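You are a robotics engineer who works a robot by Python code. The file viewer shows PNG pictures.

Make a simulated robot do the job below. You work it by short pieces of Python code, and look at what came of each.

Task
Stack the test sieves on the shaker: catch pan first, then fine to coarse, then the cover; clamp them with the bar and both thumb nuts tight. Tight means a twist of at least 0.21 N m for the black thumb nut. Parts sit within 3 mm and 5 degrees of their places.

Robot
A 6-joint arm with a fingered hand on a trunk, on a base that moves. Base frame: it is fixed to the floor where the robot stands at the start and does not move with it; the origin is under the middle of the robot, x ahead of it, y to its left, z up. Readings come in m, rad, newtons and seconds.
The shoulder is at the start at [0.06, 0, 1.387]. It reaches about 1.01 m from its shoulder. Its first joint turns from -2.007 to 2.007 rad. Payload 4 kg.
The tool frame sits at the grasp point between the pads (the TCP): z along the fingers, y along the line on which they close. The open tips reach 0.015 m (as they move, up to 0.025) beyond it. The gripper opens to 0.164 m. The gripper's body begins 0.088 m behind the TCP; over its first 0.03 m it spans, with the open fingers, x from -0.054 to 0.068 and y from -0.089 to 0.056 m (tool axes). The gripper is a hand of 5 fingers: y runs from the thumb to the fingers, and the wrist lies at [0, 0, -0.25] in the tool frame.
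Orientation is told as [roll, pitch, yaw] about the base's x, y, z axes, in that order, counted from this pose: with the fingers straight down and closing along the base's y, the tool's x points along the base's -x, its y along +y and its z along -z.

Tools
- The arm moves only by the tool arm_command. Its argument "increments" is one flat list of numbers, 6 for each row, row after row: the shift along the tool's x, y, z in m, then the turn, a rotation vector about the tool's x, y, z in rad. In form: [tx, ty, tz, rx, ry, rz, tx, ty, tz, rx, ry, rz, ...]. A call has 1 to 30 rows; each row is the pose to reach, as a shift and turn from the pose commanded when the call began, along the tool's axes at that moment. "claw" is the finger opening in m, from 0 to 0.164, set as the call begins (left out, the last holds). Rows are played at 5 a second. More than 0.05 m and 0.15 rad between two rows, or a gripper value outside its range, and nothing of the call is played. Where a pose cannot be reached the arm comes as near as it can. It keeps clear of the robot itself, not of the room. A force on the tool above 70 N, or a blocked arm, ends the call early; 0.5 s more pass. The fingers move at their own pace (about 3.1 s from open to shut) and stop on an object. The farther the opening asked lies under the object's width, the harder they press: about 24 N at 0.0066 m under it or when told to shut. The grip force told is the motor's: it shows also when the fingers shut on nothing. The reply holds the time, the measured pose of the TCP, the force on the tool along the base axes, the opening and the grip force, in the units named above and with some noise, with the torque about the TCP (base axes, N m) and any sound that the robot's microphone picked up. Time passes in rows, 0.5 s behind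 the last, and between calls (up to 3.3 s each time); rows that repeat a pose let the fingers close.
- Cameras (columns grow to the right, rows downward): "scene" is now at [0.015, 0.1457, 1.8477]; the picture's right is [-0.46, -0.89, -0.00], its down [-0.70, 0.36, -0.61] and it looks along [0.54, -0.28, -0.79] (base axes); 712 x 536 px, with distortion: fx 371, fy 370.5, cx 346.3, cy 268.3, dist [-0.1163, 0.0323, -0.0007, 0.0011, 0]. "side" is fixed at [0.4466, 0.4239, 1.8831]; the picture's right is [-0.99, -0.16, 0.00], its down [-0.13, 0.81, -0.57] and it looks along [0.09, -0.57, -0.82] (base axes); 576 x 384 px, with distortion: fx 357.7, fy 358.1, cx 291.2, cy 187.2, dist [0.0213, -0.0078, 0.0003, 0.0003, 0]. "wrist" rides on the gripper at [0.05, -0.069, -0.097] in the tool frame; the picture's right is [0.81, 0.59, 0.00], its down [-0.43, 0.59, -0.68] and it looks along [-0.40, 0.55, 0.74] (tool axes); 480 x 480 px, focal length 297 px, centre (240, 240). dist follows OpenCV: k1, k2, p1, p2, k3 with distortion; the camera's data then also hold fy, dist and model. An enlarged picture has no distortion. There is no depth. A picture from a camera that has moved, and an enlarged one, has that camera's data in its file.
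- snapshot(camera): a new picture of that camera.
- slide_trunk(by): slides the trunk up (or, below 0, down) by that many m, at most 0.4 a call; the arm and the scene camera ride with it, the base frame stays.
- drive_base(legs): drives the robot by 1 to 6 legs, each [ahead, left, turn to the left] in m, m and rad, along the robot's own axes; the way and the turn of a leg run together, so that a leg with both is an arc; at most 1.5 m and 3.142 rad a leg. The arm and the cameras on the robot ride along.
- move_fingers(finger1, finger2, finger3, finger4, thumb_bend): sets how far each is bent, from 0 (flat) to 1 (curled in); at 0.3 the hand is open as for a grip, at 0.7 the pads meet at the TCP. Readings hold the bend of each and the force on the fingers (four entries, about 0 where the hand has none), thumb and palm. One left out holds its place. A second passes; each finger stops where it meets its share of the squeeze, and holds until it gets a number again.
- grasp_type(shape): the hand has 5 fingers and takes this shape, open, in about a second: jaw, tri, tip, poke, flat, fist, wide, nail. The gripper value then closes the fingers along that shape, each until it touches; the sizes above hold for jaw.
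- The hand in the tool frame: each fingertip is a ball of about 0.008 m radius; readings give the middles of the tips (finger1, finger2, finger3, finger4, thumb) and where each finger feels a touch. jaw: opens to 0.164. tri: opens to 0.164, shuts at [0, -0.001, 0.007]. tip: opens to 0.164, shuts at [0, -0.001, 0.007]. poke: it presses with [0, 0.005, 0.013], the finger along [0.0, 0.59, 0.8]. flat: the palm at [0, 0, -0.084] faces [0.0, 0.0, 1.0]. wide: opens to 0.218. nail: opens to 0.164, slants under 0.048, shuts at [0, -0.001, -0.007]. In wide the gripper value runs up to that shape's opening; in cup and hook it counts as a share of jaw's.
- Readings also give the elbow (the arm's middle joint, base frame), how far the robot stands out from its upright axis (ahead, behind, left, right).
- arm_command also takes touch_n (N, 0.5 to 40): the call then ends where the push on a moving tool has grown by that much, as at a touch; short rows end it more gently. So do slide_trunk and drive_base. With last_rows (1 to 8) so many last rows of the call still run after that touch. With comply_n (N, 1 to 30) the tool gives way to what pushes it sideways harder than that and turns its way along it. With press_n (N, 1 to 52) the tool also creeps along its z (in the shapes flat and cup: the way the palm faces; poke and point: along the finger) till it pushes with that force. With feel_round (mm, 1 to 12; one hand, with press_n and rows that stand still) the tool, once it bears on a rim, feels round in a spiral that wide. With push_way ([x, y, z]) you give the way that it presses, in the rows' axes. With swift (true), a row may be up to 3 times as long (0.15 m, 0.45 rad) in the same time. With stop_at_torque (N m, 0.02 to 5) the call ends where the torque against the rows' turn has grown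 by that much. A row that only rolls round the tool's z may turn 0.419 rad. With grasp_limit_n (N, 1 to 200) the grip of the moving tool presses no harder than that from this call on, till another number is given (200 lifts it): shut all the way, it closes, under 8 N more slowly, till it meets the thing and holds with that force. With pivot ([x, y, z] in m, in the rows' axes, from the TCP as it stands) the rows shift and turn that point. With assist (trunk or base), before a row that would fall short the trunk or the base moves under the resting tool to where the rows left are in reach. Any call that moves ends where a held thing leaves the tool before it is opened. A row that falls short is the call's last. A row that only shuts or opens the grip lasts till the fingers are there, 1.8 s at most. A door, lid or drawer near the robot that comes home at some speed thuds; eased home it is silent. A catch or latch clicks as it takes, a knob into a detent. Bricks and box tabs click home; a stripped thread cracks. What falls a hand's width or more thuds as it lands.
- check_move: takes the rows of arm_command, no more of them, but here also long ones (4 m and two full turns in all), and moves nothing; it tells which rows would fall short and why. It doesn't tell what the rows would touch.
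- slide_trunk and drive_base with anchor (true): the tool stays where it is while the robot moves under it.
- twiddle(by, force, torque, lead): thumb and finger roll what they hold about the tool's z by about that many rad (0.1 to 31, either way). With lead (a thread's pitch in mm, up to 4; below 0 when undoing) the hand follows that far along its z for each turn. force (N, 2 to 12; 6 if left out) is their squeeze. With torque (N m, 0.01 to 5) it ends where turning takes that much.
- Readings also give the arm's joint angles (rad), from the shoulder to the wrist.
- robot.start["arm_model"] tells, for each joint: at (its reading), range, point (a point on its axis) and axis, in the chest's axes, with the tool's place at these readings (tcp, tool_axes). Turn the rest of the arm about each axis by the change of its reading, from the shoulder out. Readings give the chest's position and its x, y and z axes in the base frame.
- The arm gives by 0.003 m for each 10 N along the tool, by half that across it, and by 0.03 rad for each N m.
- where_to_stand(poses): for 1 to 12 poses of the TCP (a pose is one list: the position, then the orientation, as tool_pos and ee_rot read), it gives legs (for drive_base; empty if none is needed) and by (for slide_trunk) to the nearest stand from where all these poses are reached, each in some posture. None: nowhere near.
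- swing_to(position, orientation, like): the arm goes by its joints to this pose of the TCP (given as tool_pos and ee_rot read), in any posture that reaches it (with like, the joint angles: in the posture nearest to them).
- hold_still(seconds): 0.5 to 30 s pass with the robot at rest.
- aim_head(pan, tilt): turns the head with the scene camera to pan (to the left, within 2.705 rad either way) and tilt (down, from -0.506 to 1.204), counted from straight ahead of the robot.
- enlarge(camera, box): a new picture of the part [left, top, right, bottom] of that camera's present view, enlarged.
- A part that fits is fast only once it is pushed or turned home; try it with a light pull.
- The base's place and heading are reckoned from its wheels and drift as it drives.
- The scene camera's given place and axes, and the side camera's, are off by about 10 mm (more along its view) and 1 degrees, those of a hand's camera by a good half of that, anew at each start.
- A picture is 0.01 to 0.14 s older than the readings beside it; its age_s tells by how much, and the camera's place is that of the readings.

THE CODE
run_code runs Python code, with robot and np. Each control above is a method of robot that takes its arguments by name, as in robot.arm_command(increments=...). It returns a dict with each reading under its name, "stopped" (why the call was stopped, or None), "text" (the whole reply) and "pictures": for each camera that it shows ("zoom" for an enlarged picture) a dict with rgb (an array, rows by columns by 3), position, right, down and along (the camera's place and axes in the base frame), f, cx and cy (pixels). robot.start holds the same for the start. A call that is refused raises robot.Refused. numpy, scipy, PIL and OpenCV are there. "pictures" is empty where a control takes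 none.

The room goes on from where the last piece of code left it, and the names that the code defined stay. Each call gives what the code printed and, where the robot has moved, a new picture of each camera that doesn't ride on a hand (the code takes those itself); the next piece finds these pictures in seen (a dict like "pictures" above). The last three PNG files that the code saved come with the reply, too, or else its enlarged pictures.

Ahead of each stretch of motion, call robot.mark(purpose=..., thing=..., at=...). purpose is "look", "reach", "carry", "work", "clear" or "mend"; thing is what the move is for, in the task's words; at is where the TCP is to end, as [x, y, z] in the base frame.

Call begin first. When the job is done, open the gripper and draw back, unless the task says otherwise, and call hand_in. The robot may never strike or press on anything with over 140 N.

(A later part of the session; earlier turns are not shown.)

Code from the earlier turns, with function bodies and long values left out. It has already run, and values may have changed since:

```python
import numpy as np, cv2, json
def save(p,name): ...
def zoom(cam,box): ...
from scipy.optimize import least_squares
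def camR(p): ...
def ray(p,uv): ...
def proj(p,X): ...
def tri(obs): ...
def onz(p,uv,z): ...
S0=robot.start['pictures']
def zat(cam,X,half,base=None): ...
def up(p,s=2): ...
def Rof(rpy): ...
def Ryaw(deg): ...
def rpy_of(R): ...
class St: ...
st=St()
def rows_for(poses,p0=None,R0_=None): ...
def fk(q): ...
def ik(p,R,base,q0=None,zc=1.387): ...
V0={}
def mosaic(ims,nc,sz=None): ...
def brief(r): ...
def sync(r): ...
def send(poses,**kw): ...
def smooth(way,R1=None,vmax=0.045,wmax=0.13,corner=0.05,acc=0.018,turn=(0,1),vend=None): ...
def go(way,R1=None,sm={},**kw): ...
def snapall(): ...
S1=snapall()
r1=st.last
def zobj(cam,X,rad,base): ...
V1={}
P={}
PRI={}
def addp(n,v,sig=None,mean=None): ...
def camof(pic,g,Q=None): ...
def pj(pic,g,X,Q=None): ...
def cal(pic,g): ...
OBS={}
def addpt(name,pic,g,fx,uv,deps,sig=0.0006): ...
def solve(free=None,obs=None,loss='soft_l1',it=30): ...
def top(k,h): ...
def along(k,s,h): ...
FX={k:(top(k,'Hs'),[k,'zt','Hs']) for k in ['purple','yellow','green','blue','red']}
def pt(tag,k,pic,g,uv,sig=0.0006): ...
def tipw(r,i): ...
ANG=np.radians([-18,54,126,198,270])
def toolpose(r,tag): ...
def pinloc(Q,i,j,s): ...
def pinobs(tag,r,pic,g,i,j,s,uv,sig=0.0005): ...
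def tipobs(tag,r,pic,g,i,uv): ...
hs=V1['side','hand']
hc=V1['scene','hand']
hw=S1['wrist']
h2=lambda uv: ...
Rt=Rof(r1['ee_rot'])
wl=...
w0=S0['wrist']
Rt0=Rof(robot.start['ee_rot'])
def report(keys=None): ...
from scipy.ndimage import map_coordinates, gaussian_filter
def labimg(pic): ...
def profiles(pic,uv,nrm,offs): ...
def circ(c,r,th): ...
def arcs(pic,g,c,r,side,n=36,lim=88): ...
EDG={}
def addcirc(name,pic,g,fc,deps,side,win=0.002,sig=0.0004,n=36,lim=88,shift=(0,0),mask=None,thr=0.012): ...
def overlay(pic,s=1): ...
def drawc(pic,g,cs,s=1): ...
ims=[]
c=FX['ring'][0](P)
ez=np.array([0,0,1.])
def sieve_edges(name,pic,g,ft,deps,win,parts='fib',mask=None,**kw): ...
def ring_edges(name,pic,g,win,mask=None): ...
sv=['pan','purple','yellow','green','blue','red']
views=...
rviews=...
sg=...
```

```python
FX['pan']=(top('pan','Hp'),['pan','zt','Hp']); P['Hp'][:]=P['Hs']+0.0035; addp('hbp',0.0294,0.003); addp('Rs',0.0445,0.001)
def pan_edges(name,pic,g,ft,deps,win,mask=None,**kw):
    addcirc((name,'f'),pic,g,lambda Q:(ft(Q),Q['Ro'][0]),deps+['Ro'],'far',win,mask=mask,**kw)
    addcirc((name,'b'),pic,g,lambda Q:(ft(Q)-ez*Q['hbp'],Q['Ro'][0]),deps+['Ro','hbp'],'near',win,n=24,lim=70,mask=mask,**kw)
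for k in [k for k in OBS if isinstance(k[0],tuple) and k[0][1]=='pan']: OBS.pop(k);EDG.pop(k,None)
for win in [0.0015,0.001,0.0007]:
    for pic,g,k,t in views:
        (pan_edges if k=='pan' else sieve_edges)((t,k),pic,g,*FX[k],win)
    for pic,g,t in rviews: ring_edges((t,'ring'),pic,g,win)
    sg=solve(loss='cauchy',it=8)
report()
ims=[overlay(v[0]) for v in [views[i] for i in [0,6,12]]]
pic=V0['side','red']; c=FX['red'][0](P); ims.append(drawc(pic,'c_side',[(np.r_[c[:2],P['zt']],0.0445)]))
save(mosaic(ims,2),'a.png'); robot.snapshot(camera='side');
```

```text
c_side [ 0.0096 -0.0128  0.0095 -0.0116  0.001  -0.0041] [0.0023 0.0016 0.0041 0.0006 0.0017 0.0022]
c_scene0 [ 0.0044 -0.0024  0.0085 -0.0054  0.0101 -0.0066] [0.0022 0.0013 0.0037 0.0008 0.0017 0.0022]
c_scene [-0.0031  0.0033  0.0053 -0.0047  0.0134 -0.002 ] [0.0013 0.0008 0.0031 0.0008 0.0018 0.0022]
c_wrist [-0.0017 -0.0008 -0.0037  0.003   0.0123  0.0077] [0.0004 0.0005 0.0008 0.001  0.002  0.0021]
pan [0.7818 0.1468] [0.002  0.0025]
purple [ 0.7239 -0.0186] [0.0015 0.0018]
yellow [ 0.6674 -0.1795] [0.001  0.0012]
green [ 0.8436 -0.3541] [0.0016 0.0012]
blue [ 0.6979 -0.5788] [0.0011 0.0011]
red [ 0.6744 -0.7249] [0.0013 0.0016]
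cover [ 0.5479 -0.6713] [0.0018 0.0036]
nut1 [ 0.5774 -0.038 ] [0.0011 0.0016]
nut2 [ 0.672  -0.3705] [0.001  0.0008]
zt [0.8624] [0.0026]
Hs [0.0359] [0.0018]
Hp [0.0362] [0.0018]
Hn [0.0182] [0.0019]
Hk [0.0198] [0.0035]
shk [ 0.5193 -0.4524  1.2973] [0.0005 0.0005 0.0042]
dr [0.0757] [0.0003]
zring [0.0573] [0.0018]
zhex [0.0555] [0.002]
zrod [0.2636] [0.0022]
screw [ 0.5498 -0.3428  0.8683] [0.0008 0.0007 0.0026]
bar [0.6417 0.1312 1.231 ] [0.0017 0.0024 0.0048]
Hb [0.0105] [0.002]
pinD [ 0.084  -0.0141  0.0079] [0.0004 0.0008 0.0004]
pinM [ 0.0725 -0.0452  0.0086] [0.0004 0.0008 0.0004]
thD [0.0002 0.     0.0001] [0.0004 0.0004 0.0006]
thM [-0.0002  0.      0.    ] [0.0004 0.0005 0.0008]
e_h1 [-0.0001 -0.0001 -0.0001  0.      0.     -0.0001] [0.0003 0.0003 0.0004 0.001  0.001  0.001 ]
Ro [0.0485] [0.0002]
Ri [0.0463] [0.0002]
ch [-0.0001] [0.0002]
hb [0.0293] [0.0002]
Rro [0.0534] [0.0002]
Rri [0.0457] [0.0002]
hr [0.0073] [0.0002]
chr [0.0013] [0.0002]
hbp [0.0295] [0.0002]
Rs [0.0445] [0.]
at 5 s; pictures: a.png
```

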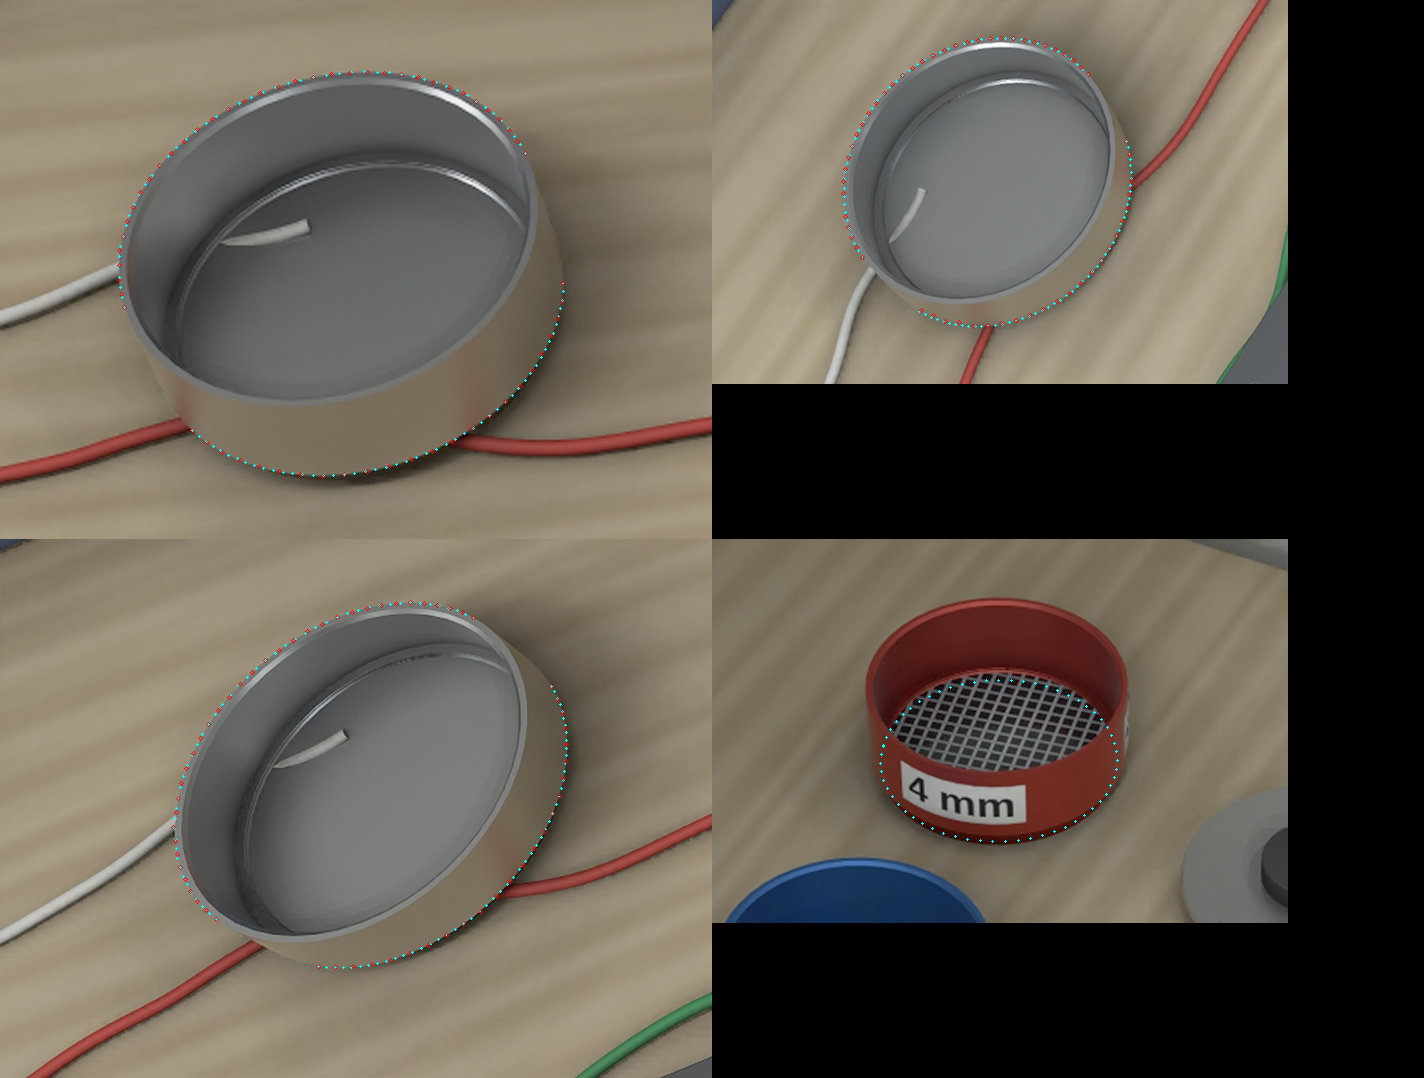

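```python
YAW=-69.7
def truepose(S):
    """tool pose from the wrist picture's camera data"""
    w=S['wrist']; Rc=camR(w)
    rl=np.array([np.cos(np.radians(36)),np.sin(np.radians(36)),0]); al=np.array([-0.3976,0.5473,0.7364]); al/=np.linalg.norm(al); Rl=np.c_[rl,np.cross(al,rl),al]
    R=Rc@Rl.T; return w['position']-R@np.array([0.085*np.cos(np.radians(-54)),0.085*np.sin(np.radians(-54)),-0.097]),R
print(truepose(S1)[0],np.degrees(rpy_of(truepose(S1)[1])),st.p)
c=FX['pan'][0](P)
robot.mark(purpose='reach',thing='catch pan',at=[float(c[0]),float(c[1]),float(c[2]-0.006)])
r=go([(0.62,-0.12,1.24),(c[0],c[1],1.06),(c[0],c[1],c[2]+0.06)],Ryaw(YAW),sm=dict(corner=[0.2,0.09]),claw=0.125)
print(r['fingertips'],r['bend'])
S2=snapall(); r2=r; print(st.p,truepose(S2)[0],np.degrees(rpy_of(truepose(S2)[1])))
V2={}
for cam in ['scene','side']: V2[cam,'hand']=zobj(cam,st.p+[0,0,0.0],0.11,S2)
save(up(S2['wrist'],2),'a.png');save(up(V2['scene','hand'],2),'b.png');save(up(V2['side','hand'],2),'c.png')
```

```text
[ 0.48778922 -0.40077594  1.27651354] [ -0.13486504  -0.0860465  -69.39199962] [ 0.4884 -0.4018  1.2753]
t 10.2 stop None pos [0.7816 0.1459 0.9567] rot [-1.100e-01 -6.000e-02 -6.944e+01] F [-0.8, 0.4, 0.2] T [-0.01, 0.0, -0.03] w 0.1239 ff 0.1
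   | joints allow a turn about the tool's z of: [2.793, -3.142]
[[0.0665, -0.0216, 0.0059], [0.0422, 0.0571, 0.0065], [-0.0424, 0.0572, 0.007], [-0.0668, -0.0218, 0.0055], [0.0002, -0.0704, 0.006]] [0.39, 0.4, 0.4, 0.39, 0.4]
[0.78184075 0.14677854 0.95858927] [0.78116423 0.14619587 0.9575463 ] [ -0.11699856  -0.09906174 -69.54488158]
at 10 s; pictures: scene, side, a.png, b.png, c.png
```

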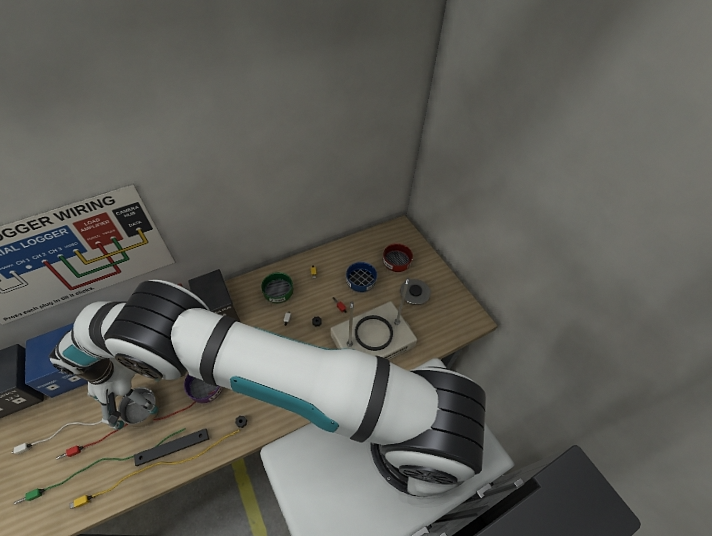

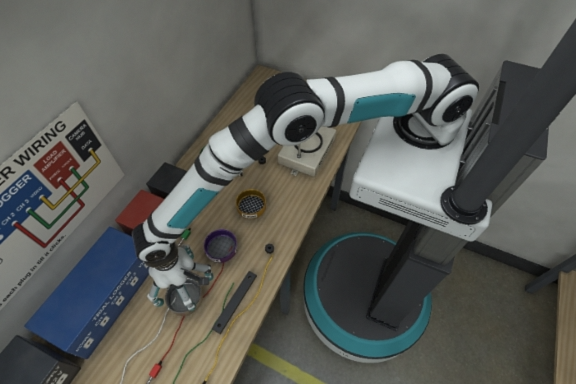

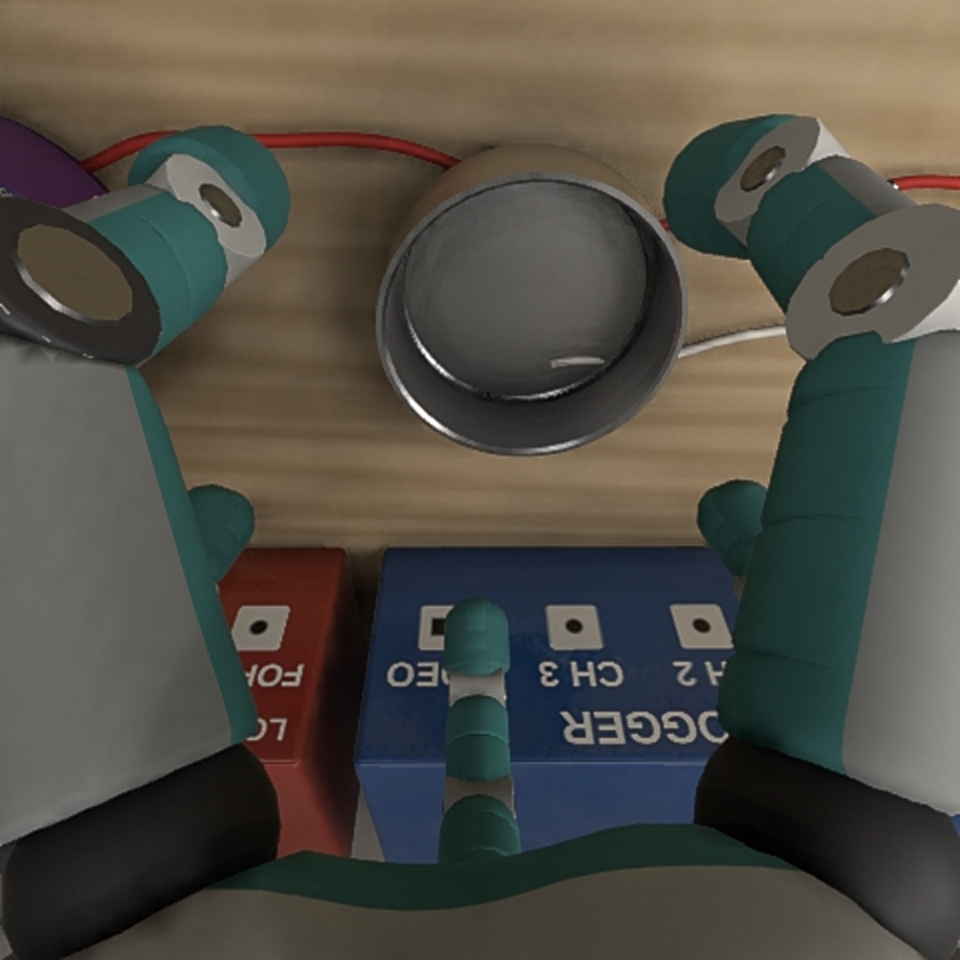

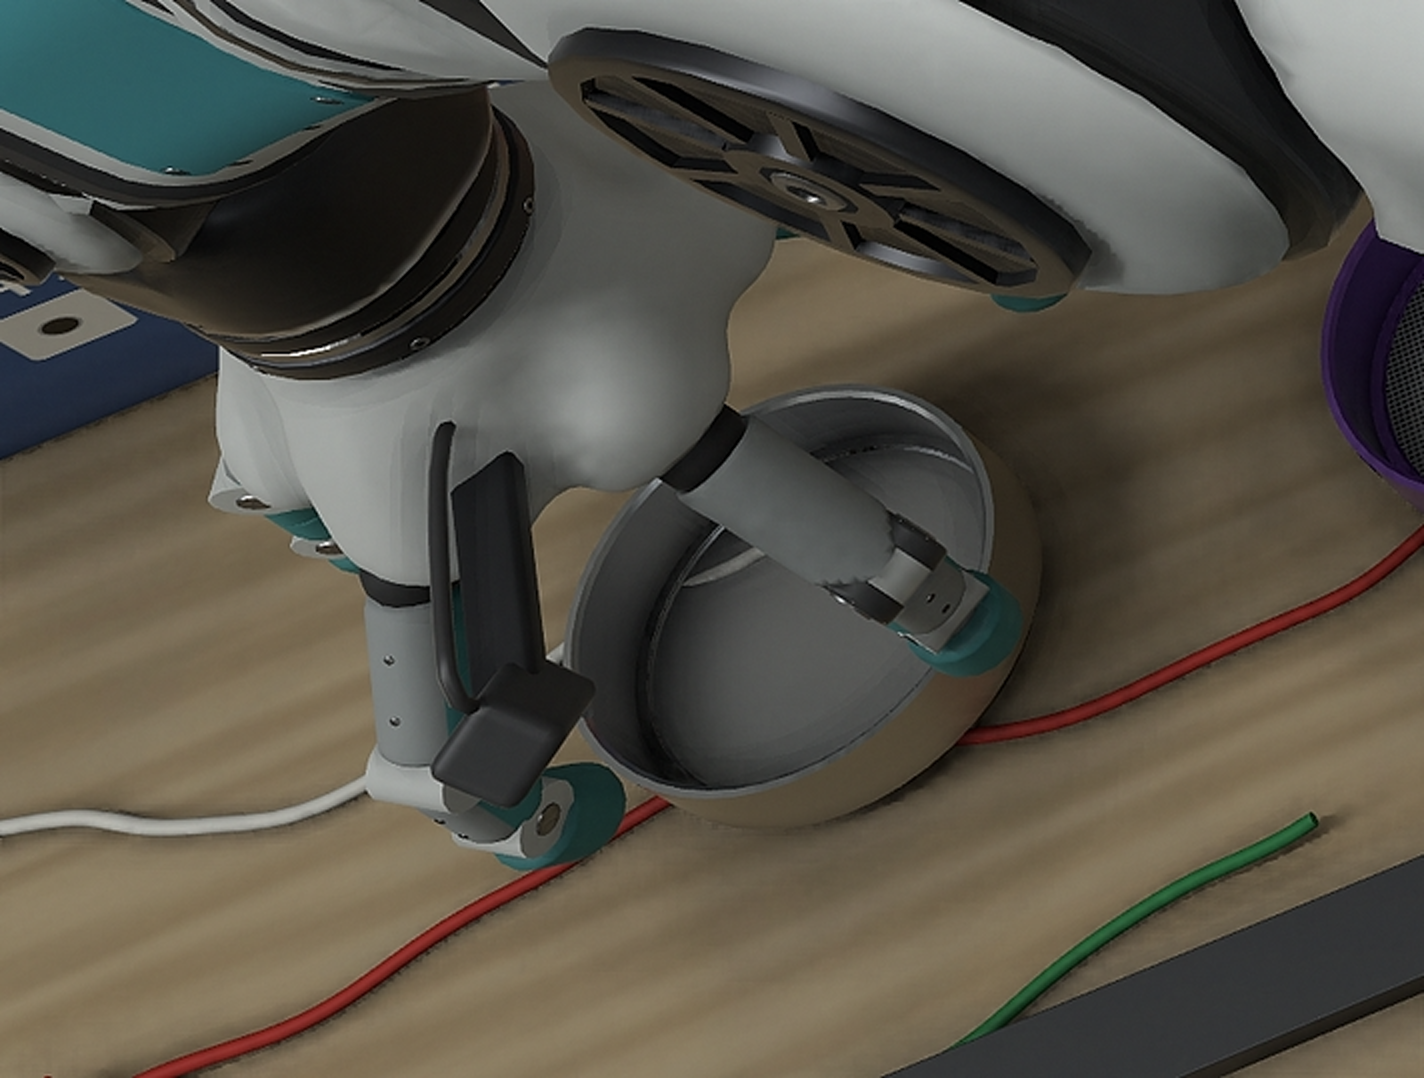

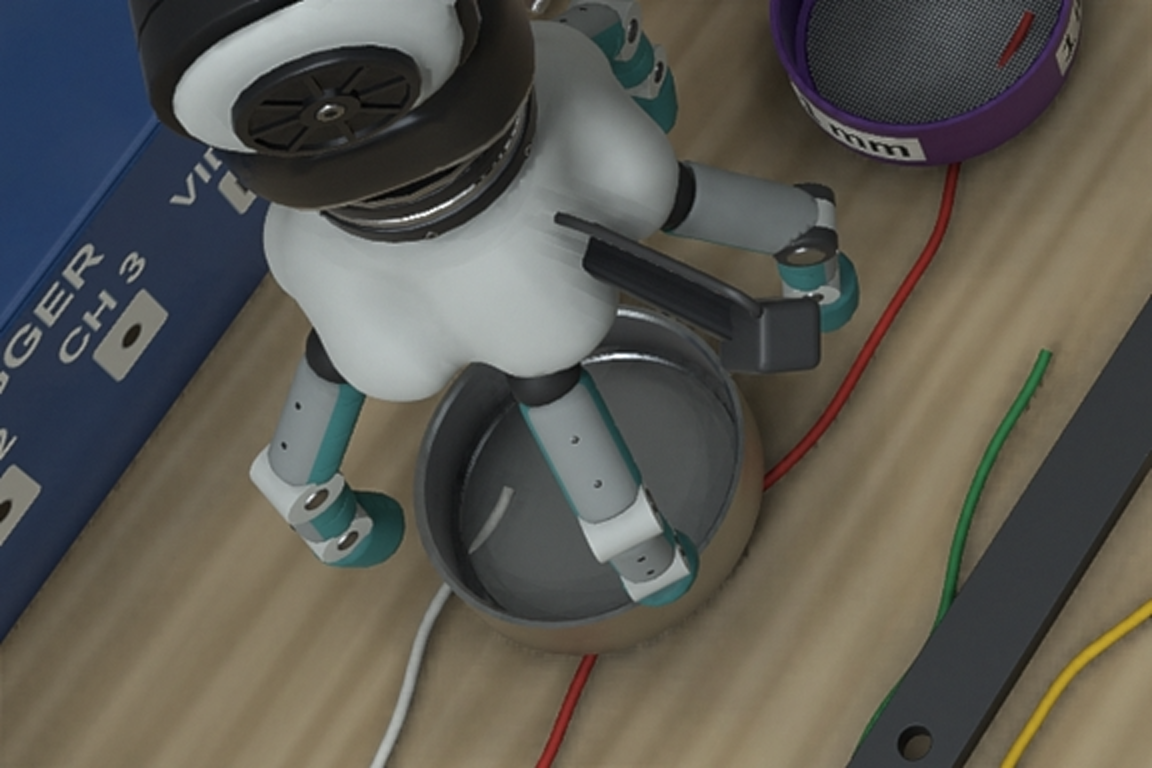

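```python
def fit_circle_pts(pic,g,uvs,R,X0):
    uvs=np.array(uvs,float); o,Rc=camof(pic,g)
    d=np.c_[(uvs[:,0]-pic['cx'])/pic['f'],(uvs[:,1]-pic['cy'])/pic['f'],np.ones(len(uvs))]@Rc.T
    def f(x):
        X=o+d*((x[2]-o[2])/d[:,2])[:,None]; return np.linalg.norm(X[:,:2]-x[:2],axis=1)-R
    s=least_squares(f,X0); return s.x,s.fun
uvs=[h2(u) for u in [(376,326),(400,402),(460,447),(530,456),(600,435),(660,378),(687,300),(660,225),(540,172),(450,195)]]
x,res=fit_circle_pts(S2['wrist'],'c_wrist',uvs,0.0483,FX['pan'][0](P)); print(x,res.round(4))
V2['wrist','pan']=zobj('wrist',x,0.06,S2)
print(S1['scene']['position'],S2['scene']['position'],S1['scene']['along'],S2['scene']['along'],r2['chest position'],r2['robot x, y, heading'],r2['joint angles'])
for k in ['ring','red','cover','blue','green']: V2['scene',k]=zobj('scene',FX[k if k!='cover' else 'knob'][0](P),0.1 if k=='ring' else 0.07,S2)
def tipcircles(pic,g,r):
    im=up(pic,2).copy()
    for i in range(5):
        u=pj(pic,g,tipw(r,i))[0]; cv2.circle(im,tuple(((u+.5)*2).astype(int)),4,(255,0,0),-1)
    return im
save(tipcircles(V2['side','hand'],'c_side',r2),'a.png');save(tipcircles(V2['scene','hand'],'c_scene',r2),'b.png')
c=FX['ring'][0](P)
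save(mosaic([drawc(V2['scene','ring'],'c_scene',[(c,0.0534)]),drawc(V2['wrist','pan'],'c_wrist',[(x,0.0483)])],2),'c.png')
```

```text
[0.79001717 0.16002577 0.88868957] [-0.0009  0.0003  0.0009  0.0002 -0.0005 -0.0011  0.0006  0.0006 -0.0002
  0.    ]
[ 0.2179 -0.0611  1.8476] [ 0.2206 -0.0568  1.8472] [ 0.4531 -0.4136 -0.7897] [ 0.4519 -0.4154 -0.7894] [0.1672, -0.1973, 1.3869] [0.1642, -0.2003, -0.259] [-0.833, 1.239, 0.0, 1.107, -0.002, 0.796, 0.215]
at 10 s; pictures: a.png, b.png, c.png
```

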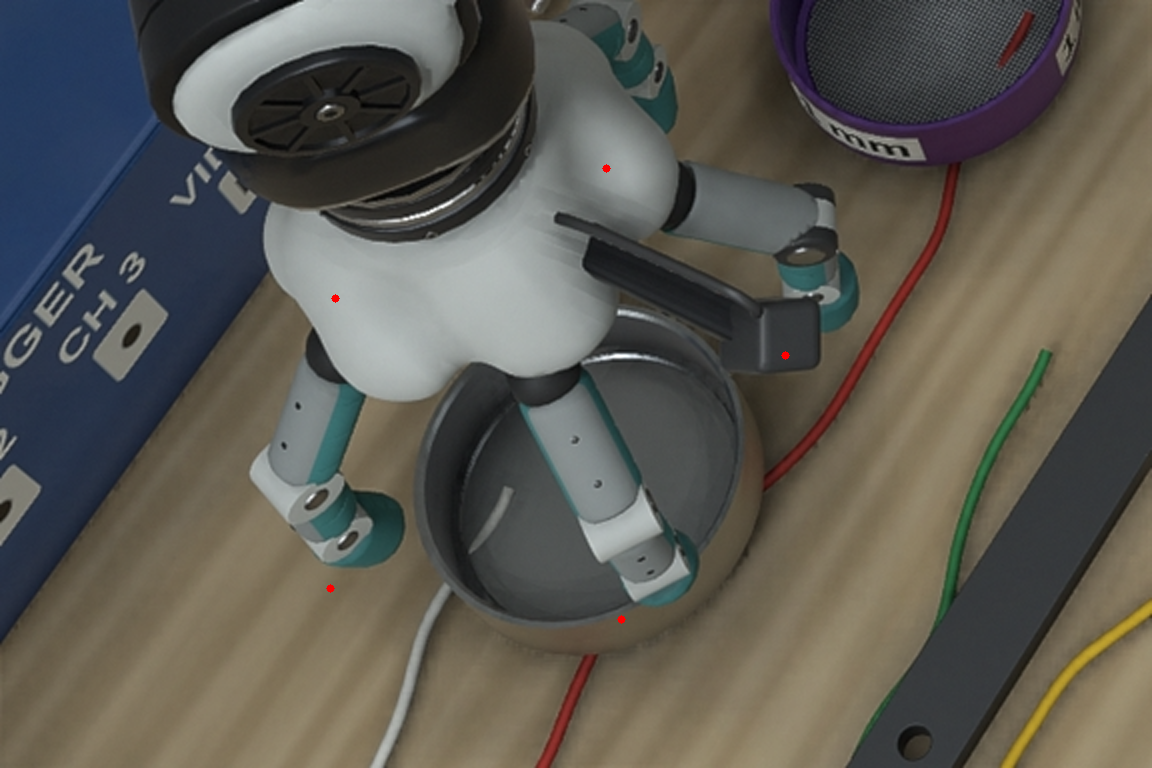

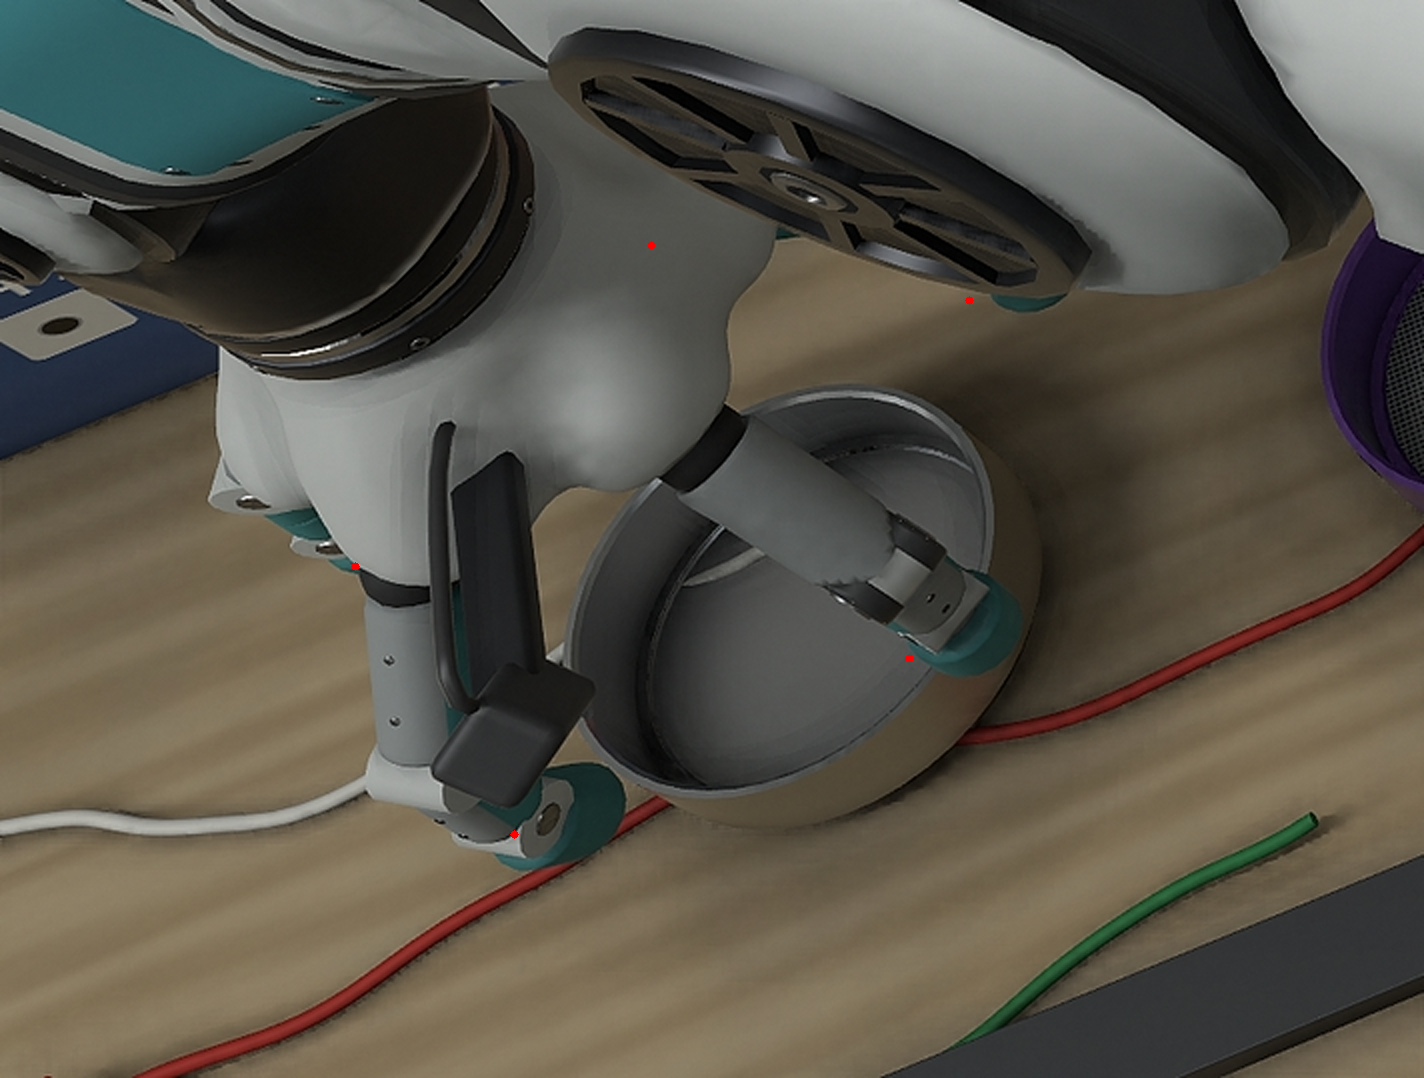

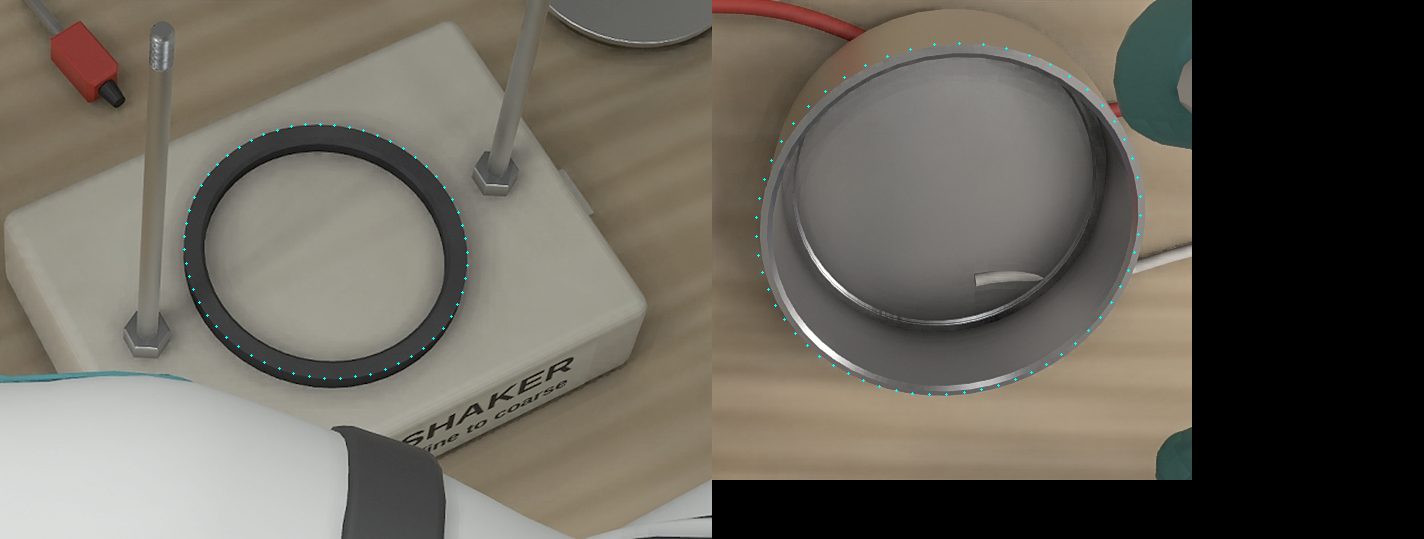

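```python
PRI['dr']=(np.array([0.077]),np.array([0.01]));PRI['Ro']=(np.array([0.05]),np.array([0.01]));PRI['Ri']=(np.array([0.047]),np.array([0.01]));PRI['Rro']=(np.array([0.055]),np.array([0.01]));PRI['Rri']=(np.array([0.047]),np.array([0.01]))
for k in ['hb','hbp']: PRI[k]=(np.array([0.03]),np.array([0.005]))
PRI['pinD']=(P['pinD'].copy(),np.full(3,.01))
def wg(tag):
    n='ew_'+tag
    if n not in P: addp(n,np.zeros(6),[.0003]*3+[.0007]*3)
    return (n,'c_wrist')
g2=wg('2')
addpt(('tmp','pan'),S2['wrist'],g2,FX['pan'][0],pj(S2['wrist'],'c_wrist',x)[0],FX['pan'][1],0.0003)
def tipobs2(tag,r,pic,g,i,uv,sig=0.0015):
    n,tp=toolpose(r,tag); loc=np.array(r['fingertips'][i])
    addpt((tag,g,'tip',i),pic,g,lambda Q:(lambda t:t[0]+t[1]@loc)(tp(Q)),uv,[n],sig)
for i,uv in [(1,(375,523)),(0,(663,562)),(4,(828,297)),(3,(650,106))]: tipobs2('h2',r2,V2['side','hand'],'c_side',i,h2(uv))
for i,uv in [(0,(582,803)),(4,(975,630))]: tipobs2('h2',r2,V2['scene','hand'],'c_scene',i,h2(uv))
sg=solve(it=15)
del OBS['tmp','pan']
for win in [0.003,0.0015,0.0006]:
    addcirc((('w2','pan'),'f'),V2['wrist','pan'],g2,lambda Q:(FX['pan'][0](Q),Q['Ro'][0]),FX['pan'][1]+['Ro'],'far',win,n=40,sig=0.0003)
    addcirc((('w2','pan'),'b'),V2['wrist','pan'],g2,lambda Q:(FX['pan'][0](Q)-ez*Q['hbp'],Q['Ro'][0]),FX['pan'][1]+['Ro','hbp'],'near',win,n=20,lim=60,sig=0.0003)
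    sg=solve(loss='cauchy',it=8)
report()
print({k:round(float(np.median(np.abs(v[1](P)))),1) for k,v in OBS.items() if np.median(np.abs(v[1](P)))>0.8})
save(overlay(V2['wrist','pan'],2),'a.png');save(tipcircles(V2['side','hand'],'c_side',r2),'b.png');robot.snapshot(camera='side');
```

```text
c_side [ 0.0057 -0.0039 -0.0173 -0.0115  0.0022 -0.0027] [0.001  0.0008 0.0008 0.0006 0.0009 0.0006]
c_scene0 [-0.0046  0.0023 -0.0151 -0.0055  0.0117 -0.0053] [0.0009 0.0009 0.0008 0.0008 0.0007 0.0006]
c_scene [-0.0063  0.0031 -0.0145 -0.0047  0.0152 -0.0008] [0.0007 0.0008 0.0008 0.0008 0.0008 0.0006]
c_wrist [-0.0015 -0.0005 -0.0073  0.0039  0.0102  0.0089] [0.0003 0.0005 0.0006 0.0009 0.0007 0.0008]
pan [0.7914 0.1614] [0.0004 0.0004]
purple [ 0.7313 -0.0086] [0.0004 0.0004]
yellow [ 0.6729 -0.174 ] [0.0004 0.0004]
green [ 0.8539 -0.3539] [0.0005 0.0004]
blue [ 0.7035 -0.5849] [0.0006 0.0005]
red [ 0.679  -0.7352] [0.0006 0.0006]
cover [ 0.549  -0.6798] [0.0017 0.0035]
nut1 [ 0.5805 -0.0282] [0.0004 0.0004]
nut2 [ 0.6772 -0.3704] [0.0006 0.0006]
zt [0.8504] [0.002]
Hs [0.0364] [0.0018]
Hp [0.0364] [0.0018]
Hn [0.0183] [0.0019]
Hk [0.0198] [0.0035]
shk [ 0.5199 -0.4543  1.2957] [0.0004 0.0004 0.0033]
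dr [0.078] [0.0002]
zring [0.0586] [0.0018]
zhex [0.0568] [0.002]
zrod [0.271] [0.0019]
screw [ 0.5516 -0.3416  0.8563] [0.0008 0.0007 0.0019]
bar [0.6472 0.1458 1.2288] [0.0008 0.0005 0.004 ]
Hb [0.0101] [0.002]
pinD [ 0.0862 -0.0145  0.008 ] [0.0003 0.0008 0.0004]
pinM [ 0.0744 -0.0465  0.0088] [0.0003 0.0008 0.0004]
thD [0.0003 0.     0.0002] [0.0004 0.0004 0.0005]
thM [-0.0002  0.      0.0002] [0.0004 0.0005 0.0007]
e_h1 [ 0.0001 -0.     -0.      0.     -0.0001  0.0001] [0.0003 0.0003 0.0004 0.001  0.001  0.001 ]
Ro [0.0499] [0.]
Ri [0.0476] [0.0001]
ch [-0.0001] [0.0002]
hb [0.0301] [0.0001]
Rro [0.0549] [0.0001]
Rri [0.047] [0.0001]
hr [0.0075] [0.0002]
chr [0.0013] [0.0002]
hbp [0.0303] [0.0002]
Rs [0.0445] [0.]
ew_2 [ 0.0002  0.0003 -0.0002 -0.0003  0.0002  0.0001] [0.0003 0.0003 0.0003 0.0007 0.0007 0.0007]
e_h2 [-0.0001 -0.0003  0.0001 -0.     -0.      0.    ] [0.0004 0.0004 0.0004 0.001  0.001  0.001 ]
{('h1', 'c_side', 'tip', 0): 1.0, ('h1', 'c_side', 'tip', 2): 0.9, ('h1', 'c_side', 'tip', 4): 0.8, ('h1', 'c_scene', 'tip', 4): 1.1, (('s0', 'purple'), 'i'): 0.9, (('d0', 'purple'), 'i'): 1.4, (('s1', 'purple'), 'i'): 0.8, (('s1', 'green'), 'i'): 0.9, (('w1', 'green'), 'i'): 0.9, ('h2', 'c_side', 'tip', 4): 1.3, ('h2', 'c_side', 'tip', 3): 2.2, ('h2', 'c_scene', 'tip', 4): 1.0}
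at 10 s; pictures: a.png, b.png
```

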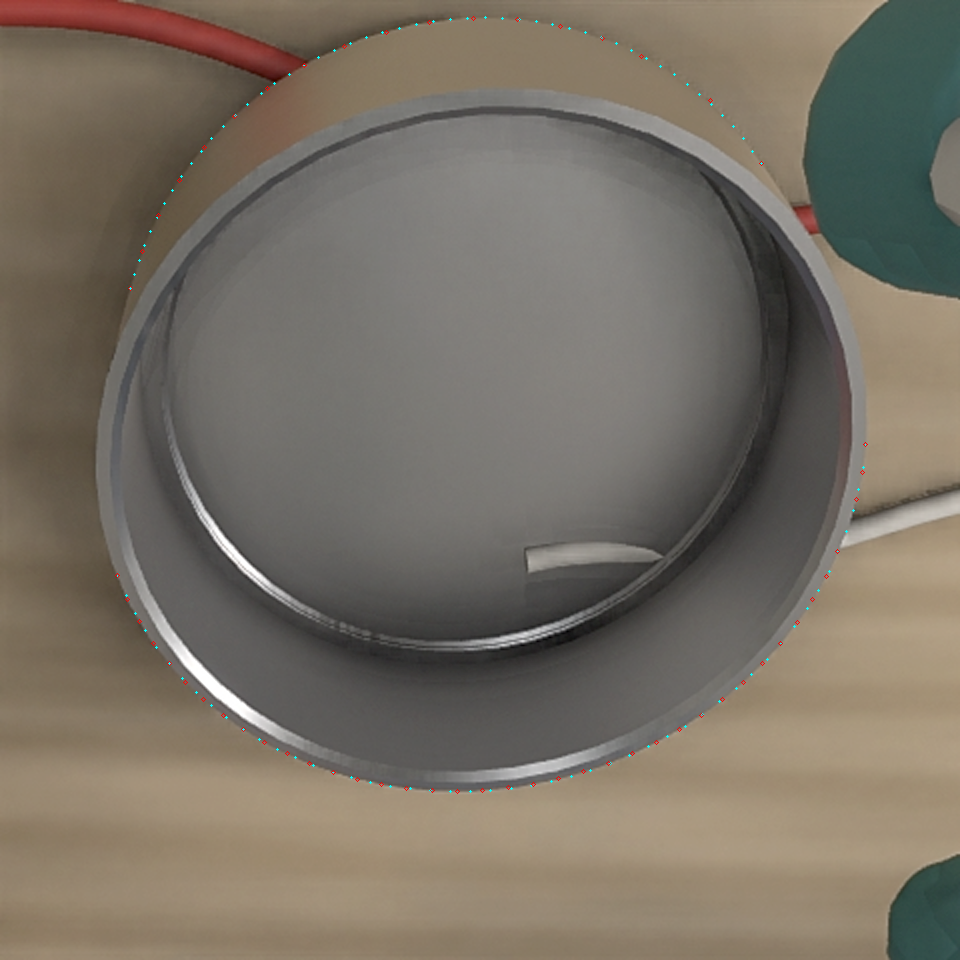

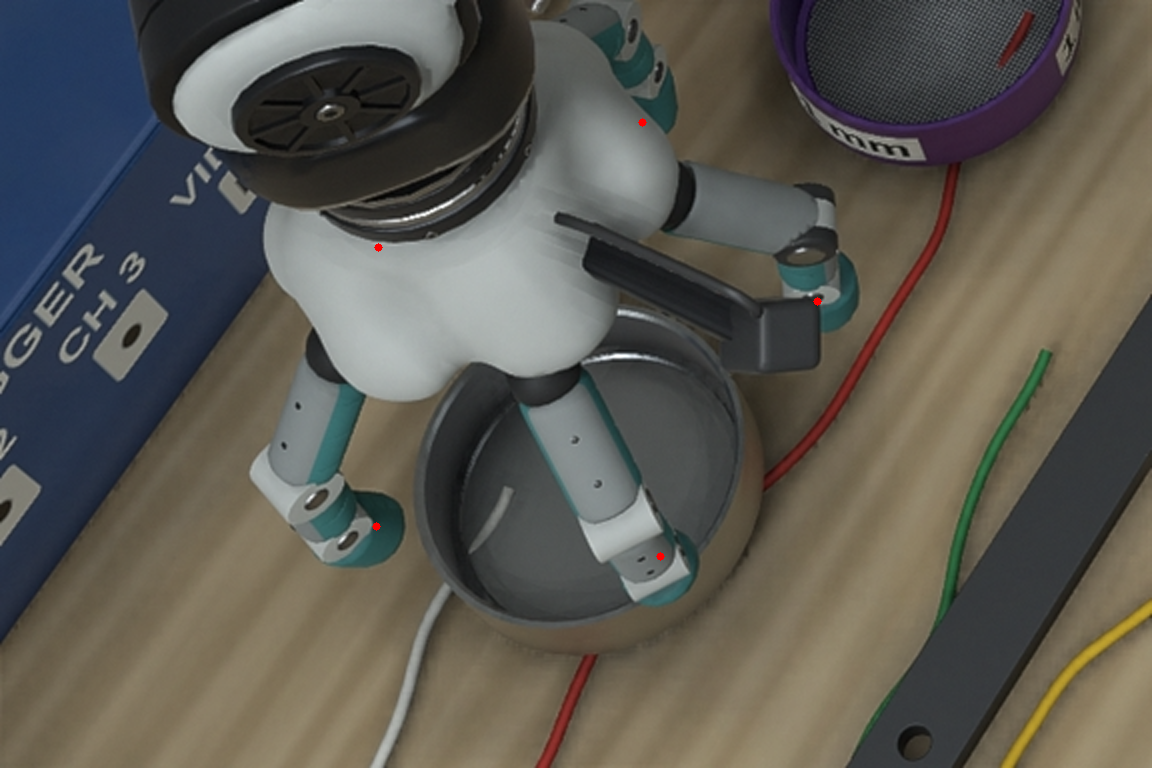

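```python
c=FX['pan'][0](P); zg=c[2]-0.005
robot.mark(purpose='reach',thing='catch pan',at=[float(c[0]),float(c[1]),float(zg)])
r=go([(c[0],c[1],c[2]+0.028),(c[0],c[1],zg)],sm=dict(corner=0.02,acc=0.01))
r=send([(st.p,st.R)]*2,claw=0.085,grasp_limit_n=15)
print(r['text'])
S3=snapall(); r3=r; print(st.p,truepose(S3)[0],np.degrees(rpy_of(truepose(S3)[1])))
save(up(S3['wrist'],2),'a.png'); save(up(zobj('side',st.p,0.1,S3),2),'b.png')
```

```text
t 11.6 stop None pos [0.7922 0.1622 0.8812] rot [ -0.23  -0.17 -69.44] F [0.4, 0.1, 0.9] T [0.02, 0.0, -0.03] w 0.1239 ff 0.0
   | joints allow a turn about the tool's z of: [2.793, -3.142]
t 13.3 stop None pos [0.7922 0.162  0.8814] rot [-2.300e-01 -6.000e-02 -6.944e+01] F [0.3, -0.1, -0.4] T [-0.03, 0.0, -0.02] w 0.0844 ff 0.1
   | mean force: [0.07, -0.03, 0.11]
   | joints allow a turn about the tool's z of: [2.793, -3.142]
time: 13.3
tool_pos: [0.7922, 0.162, 0.8814]
ee_rot: [-0.004, -0.001, -1.212]
wrist_force: [0.3, -0.1, -0.4]
mean force: [0.07, -0.03, 0.11]
ft_torque: [-0.03, 0.0, -0.02]
gripper_width: 0.0844
finger_force: 0.1
shape: jaw
bend: [0.5, 0.5, 0.5, 0.5, 0.49]
finger forces: [0.0, 0.0, 0.0, 0.0, 0.1, 0.1]
fingertips: [[0.0468, -0.0158, 0.0058], [0.0289, 0.0401, 0.0063], [-0.028, 0.0401, 0.0053], [-0.0469, -0.0151, 0.0055], [-0.0003, -0.0507, 0.0063]]
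joint angles: [-0.843, 1.491, 0.0, 0.817, -0.002, 0.834, 0.225]
elbow: [0.5181, -0.0178, 1.3768]
joints allow a turn about the tool's z of: [2.793, -3.142]
trunk travel left (down, up): [-0.915, 0.075]
robot x, y, heading: [0.1642, -0.2003, -0.259]
stands out: [0.598, 0.331, 0.593, 0.313]
chest position: [0.1672, -0.1972, 1.3869]
chest axes: [[0.9664, -0.2572, -0.0015], [0.2572, 0.9664, -0.003], [0.0022, 0.0025, 1.0]]
head pan, tilt: [-0.478, 0.909]
[0.7913604  0.16144843 0.88181959] [0.79241996 0.16266306 0.88228551] [-4.31517012e-02 -1.57008218e-01 -6.95342645e+01]
at 13 s; pictures: scene, side, a.png, b.png
```

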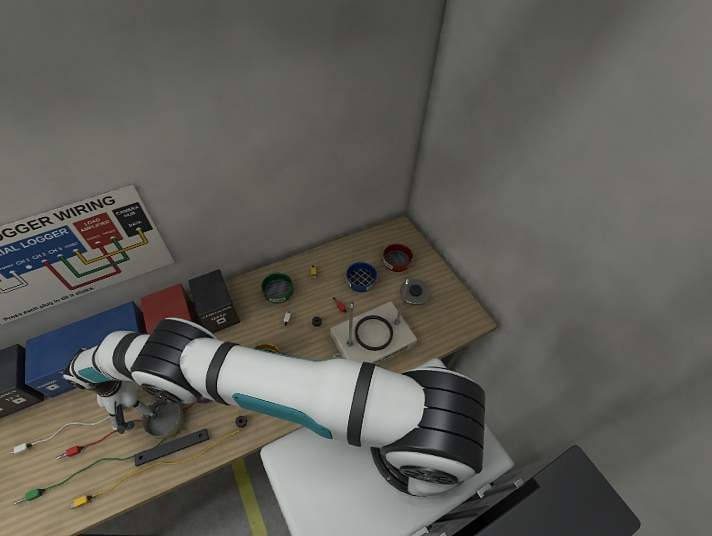

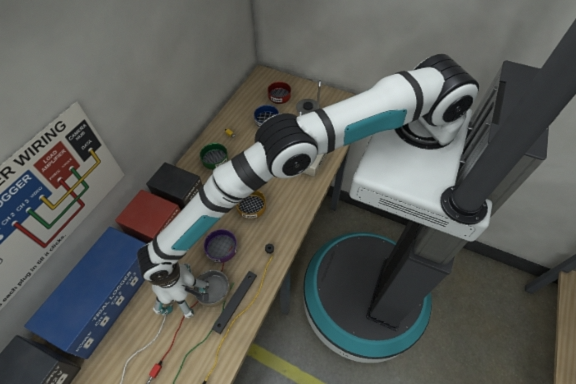

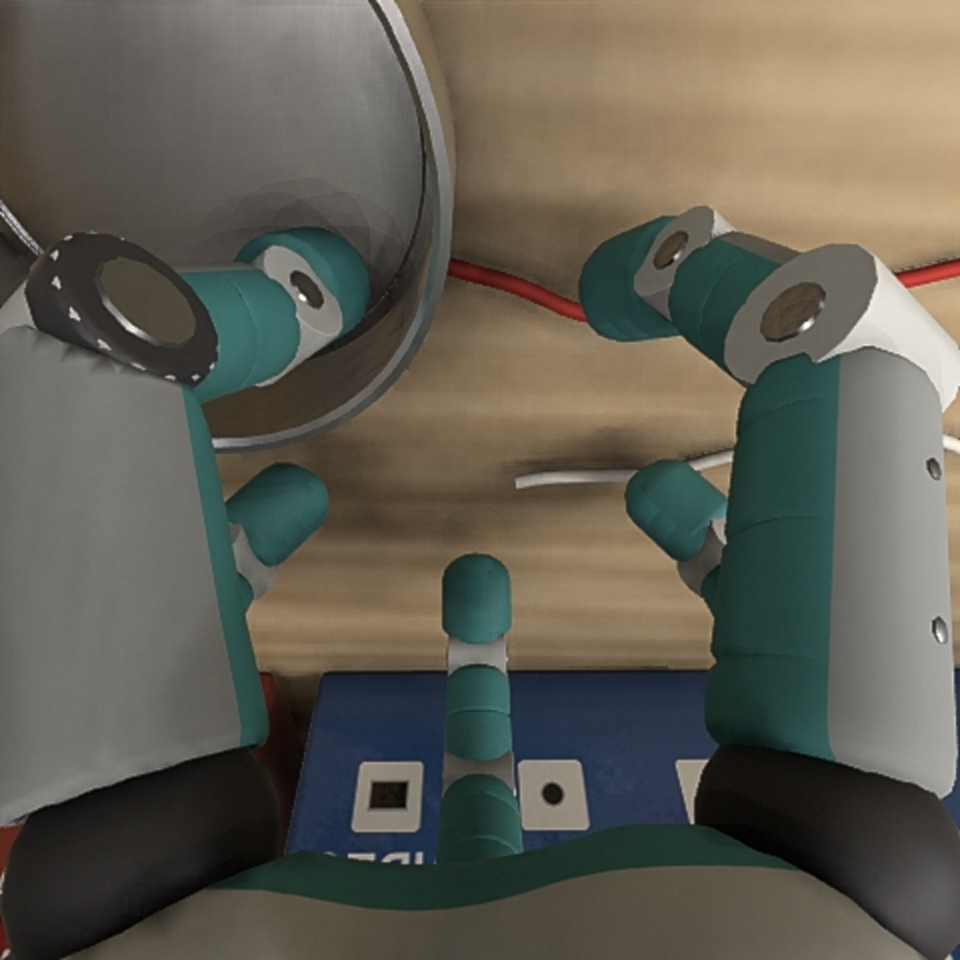

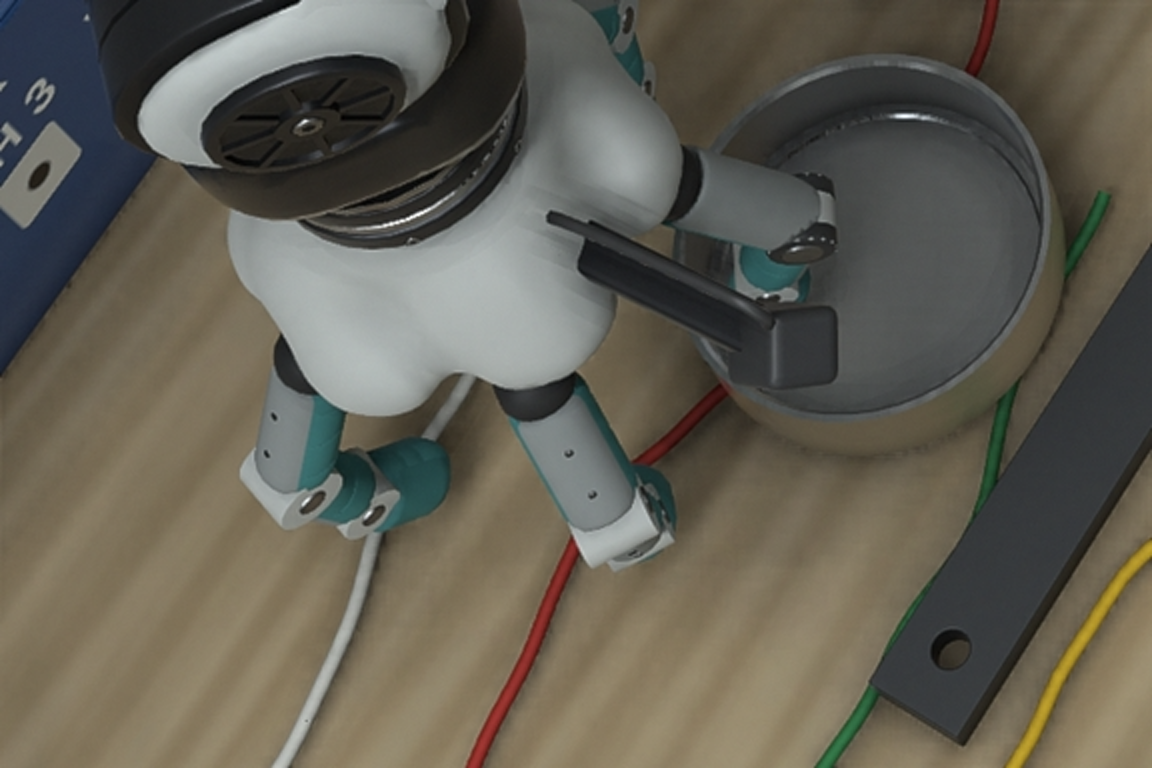

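```python
V3={}
V3['side','pan']=zobj('side',[0.72,0.11,0.88],0.1,S3); V3['scene','pan']=zobj('scene',[0.72,0.11,0.88],0.1,S3)
g3=wg('3')
uvs=[h2(u) for u in [(395,0),(432,90),(452,200),(440,300),(390,390),(320,435),(230,451)]]
zr=FX['pan'][0](P)[2]
X=np.array([onz(cal(S3['wrist'],'c_wrist'),u,zr) for u in uvs])
s=least_squares(lambda c:np.linalg.norm(X[:,:2]-c,axis=1)-0.05,[0.72,0.11]); print(s.x,s.fun.round(4))
addp('pan2',s.x); FX['pan2']=(top('pan2','Hp'),['pan2','zt','Hp'])
for win in [0.002,0.001]:
    pan_edges(('d3','pan2'),V3['side','pan'],'c_side',*FX['pan2'],win)
    pan_edges(('s3','pan2'),V3['scene','pan'],'c_scene',*FX['pan2'],win)
    addcirc((('w3','pan2'),'f'),S3['wrist'],g3,lambda Q:(FX['pan2'][0](Q),Q['Ro'][0]),FX['pan2'][1]+['Ro'],'all',win,n=72,sig=0.0003,mask=lambda q:(q[:,0]>112))
    sg=solve(free=['pan2'],loss='cauchy')
print(P['pan2'])
V3['side','left']=zobj('side',[0.68,0.06,0.87],0.17,S3)
cs=[(FX['purple'][0](P),0.05),(FX['holeL'][0](P),0.005),(FX['holeR'][0](P),0.005),(FX['nut1'][0](P),0.005)]
save(mosaic([overlay(V3['side','pan']),overlay(V3['scene','pan']),overlay(S3['wrist']),drawc(V3['side','left'],'c_side',cs)],2),'a.png')
```

```text
[0.72007259 0.12624012] [-0.0001 -0.0001 -0.0001 -0.0001  0.0004  0.0001 -0.0004]
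[0.72009632 0.12571802]
at 13 s; pictures: a.png
```

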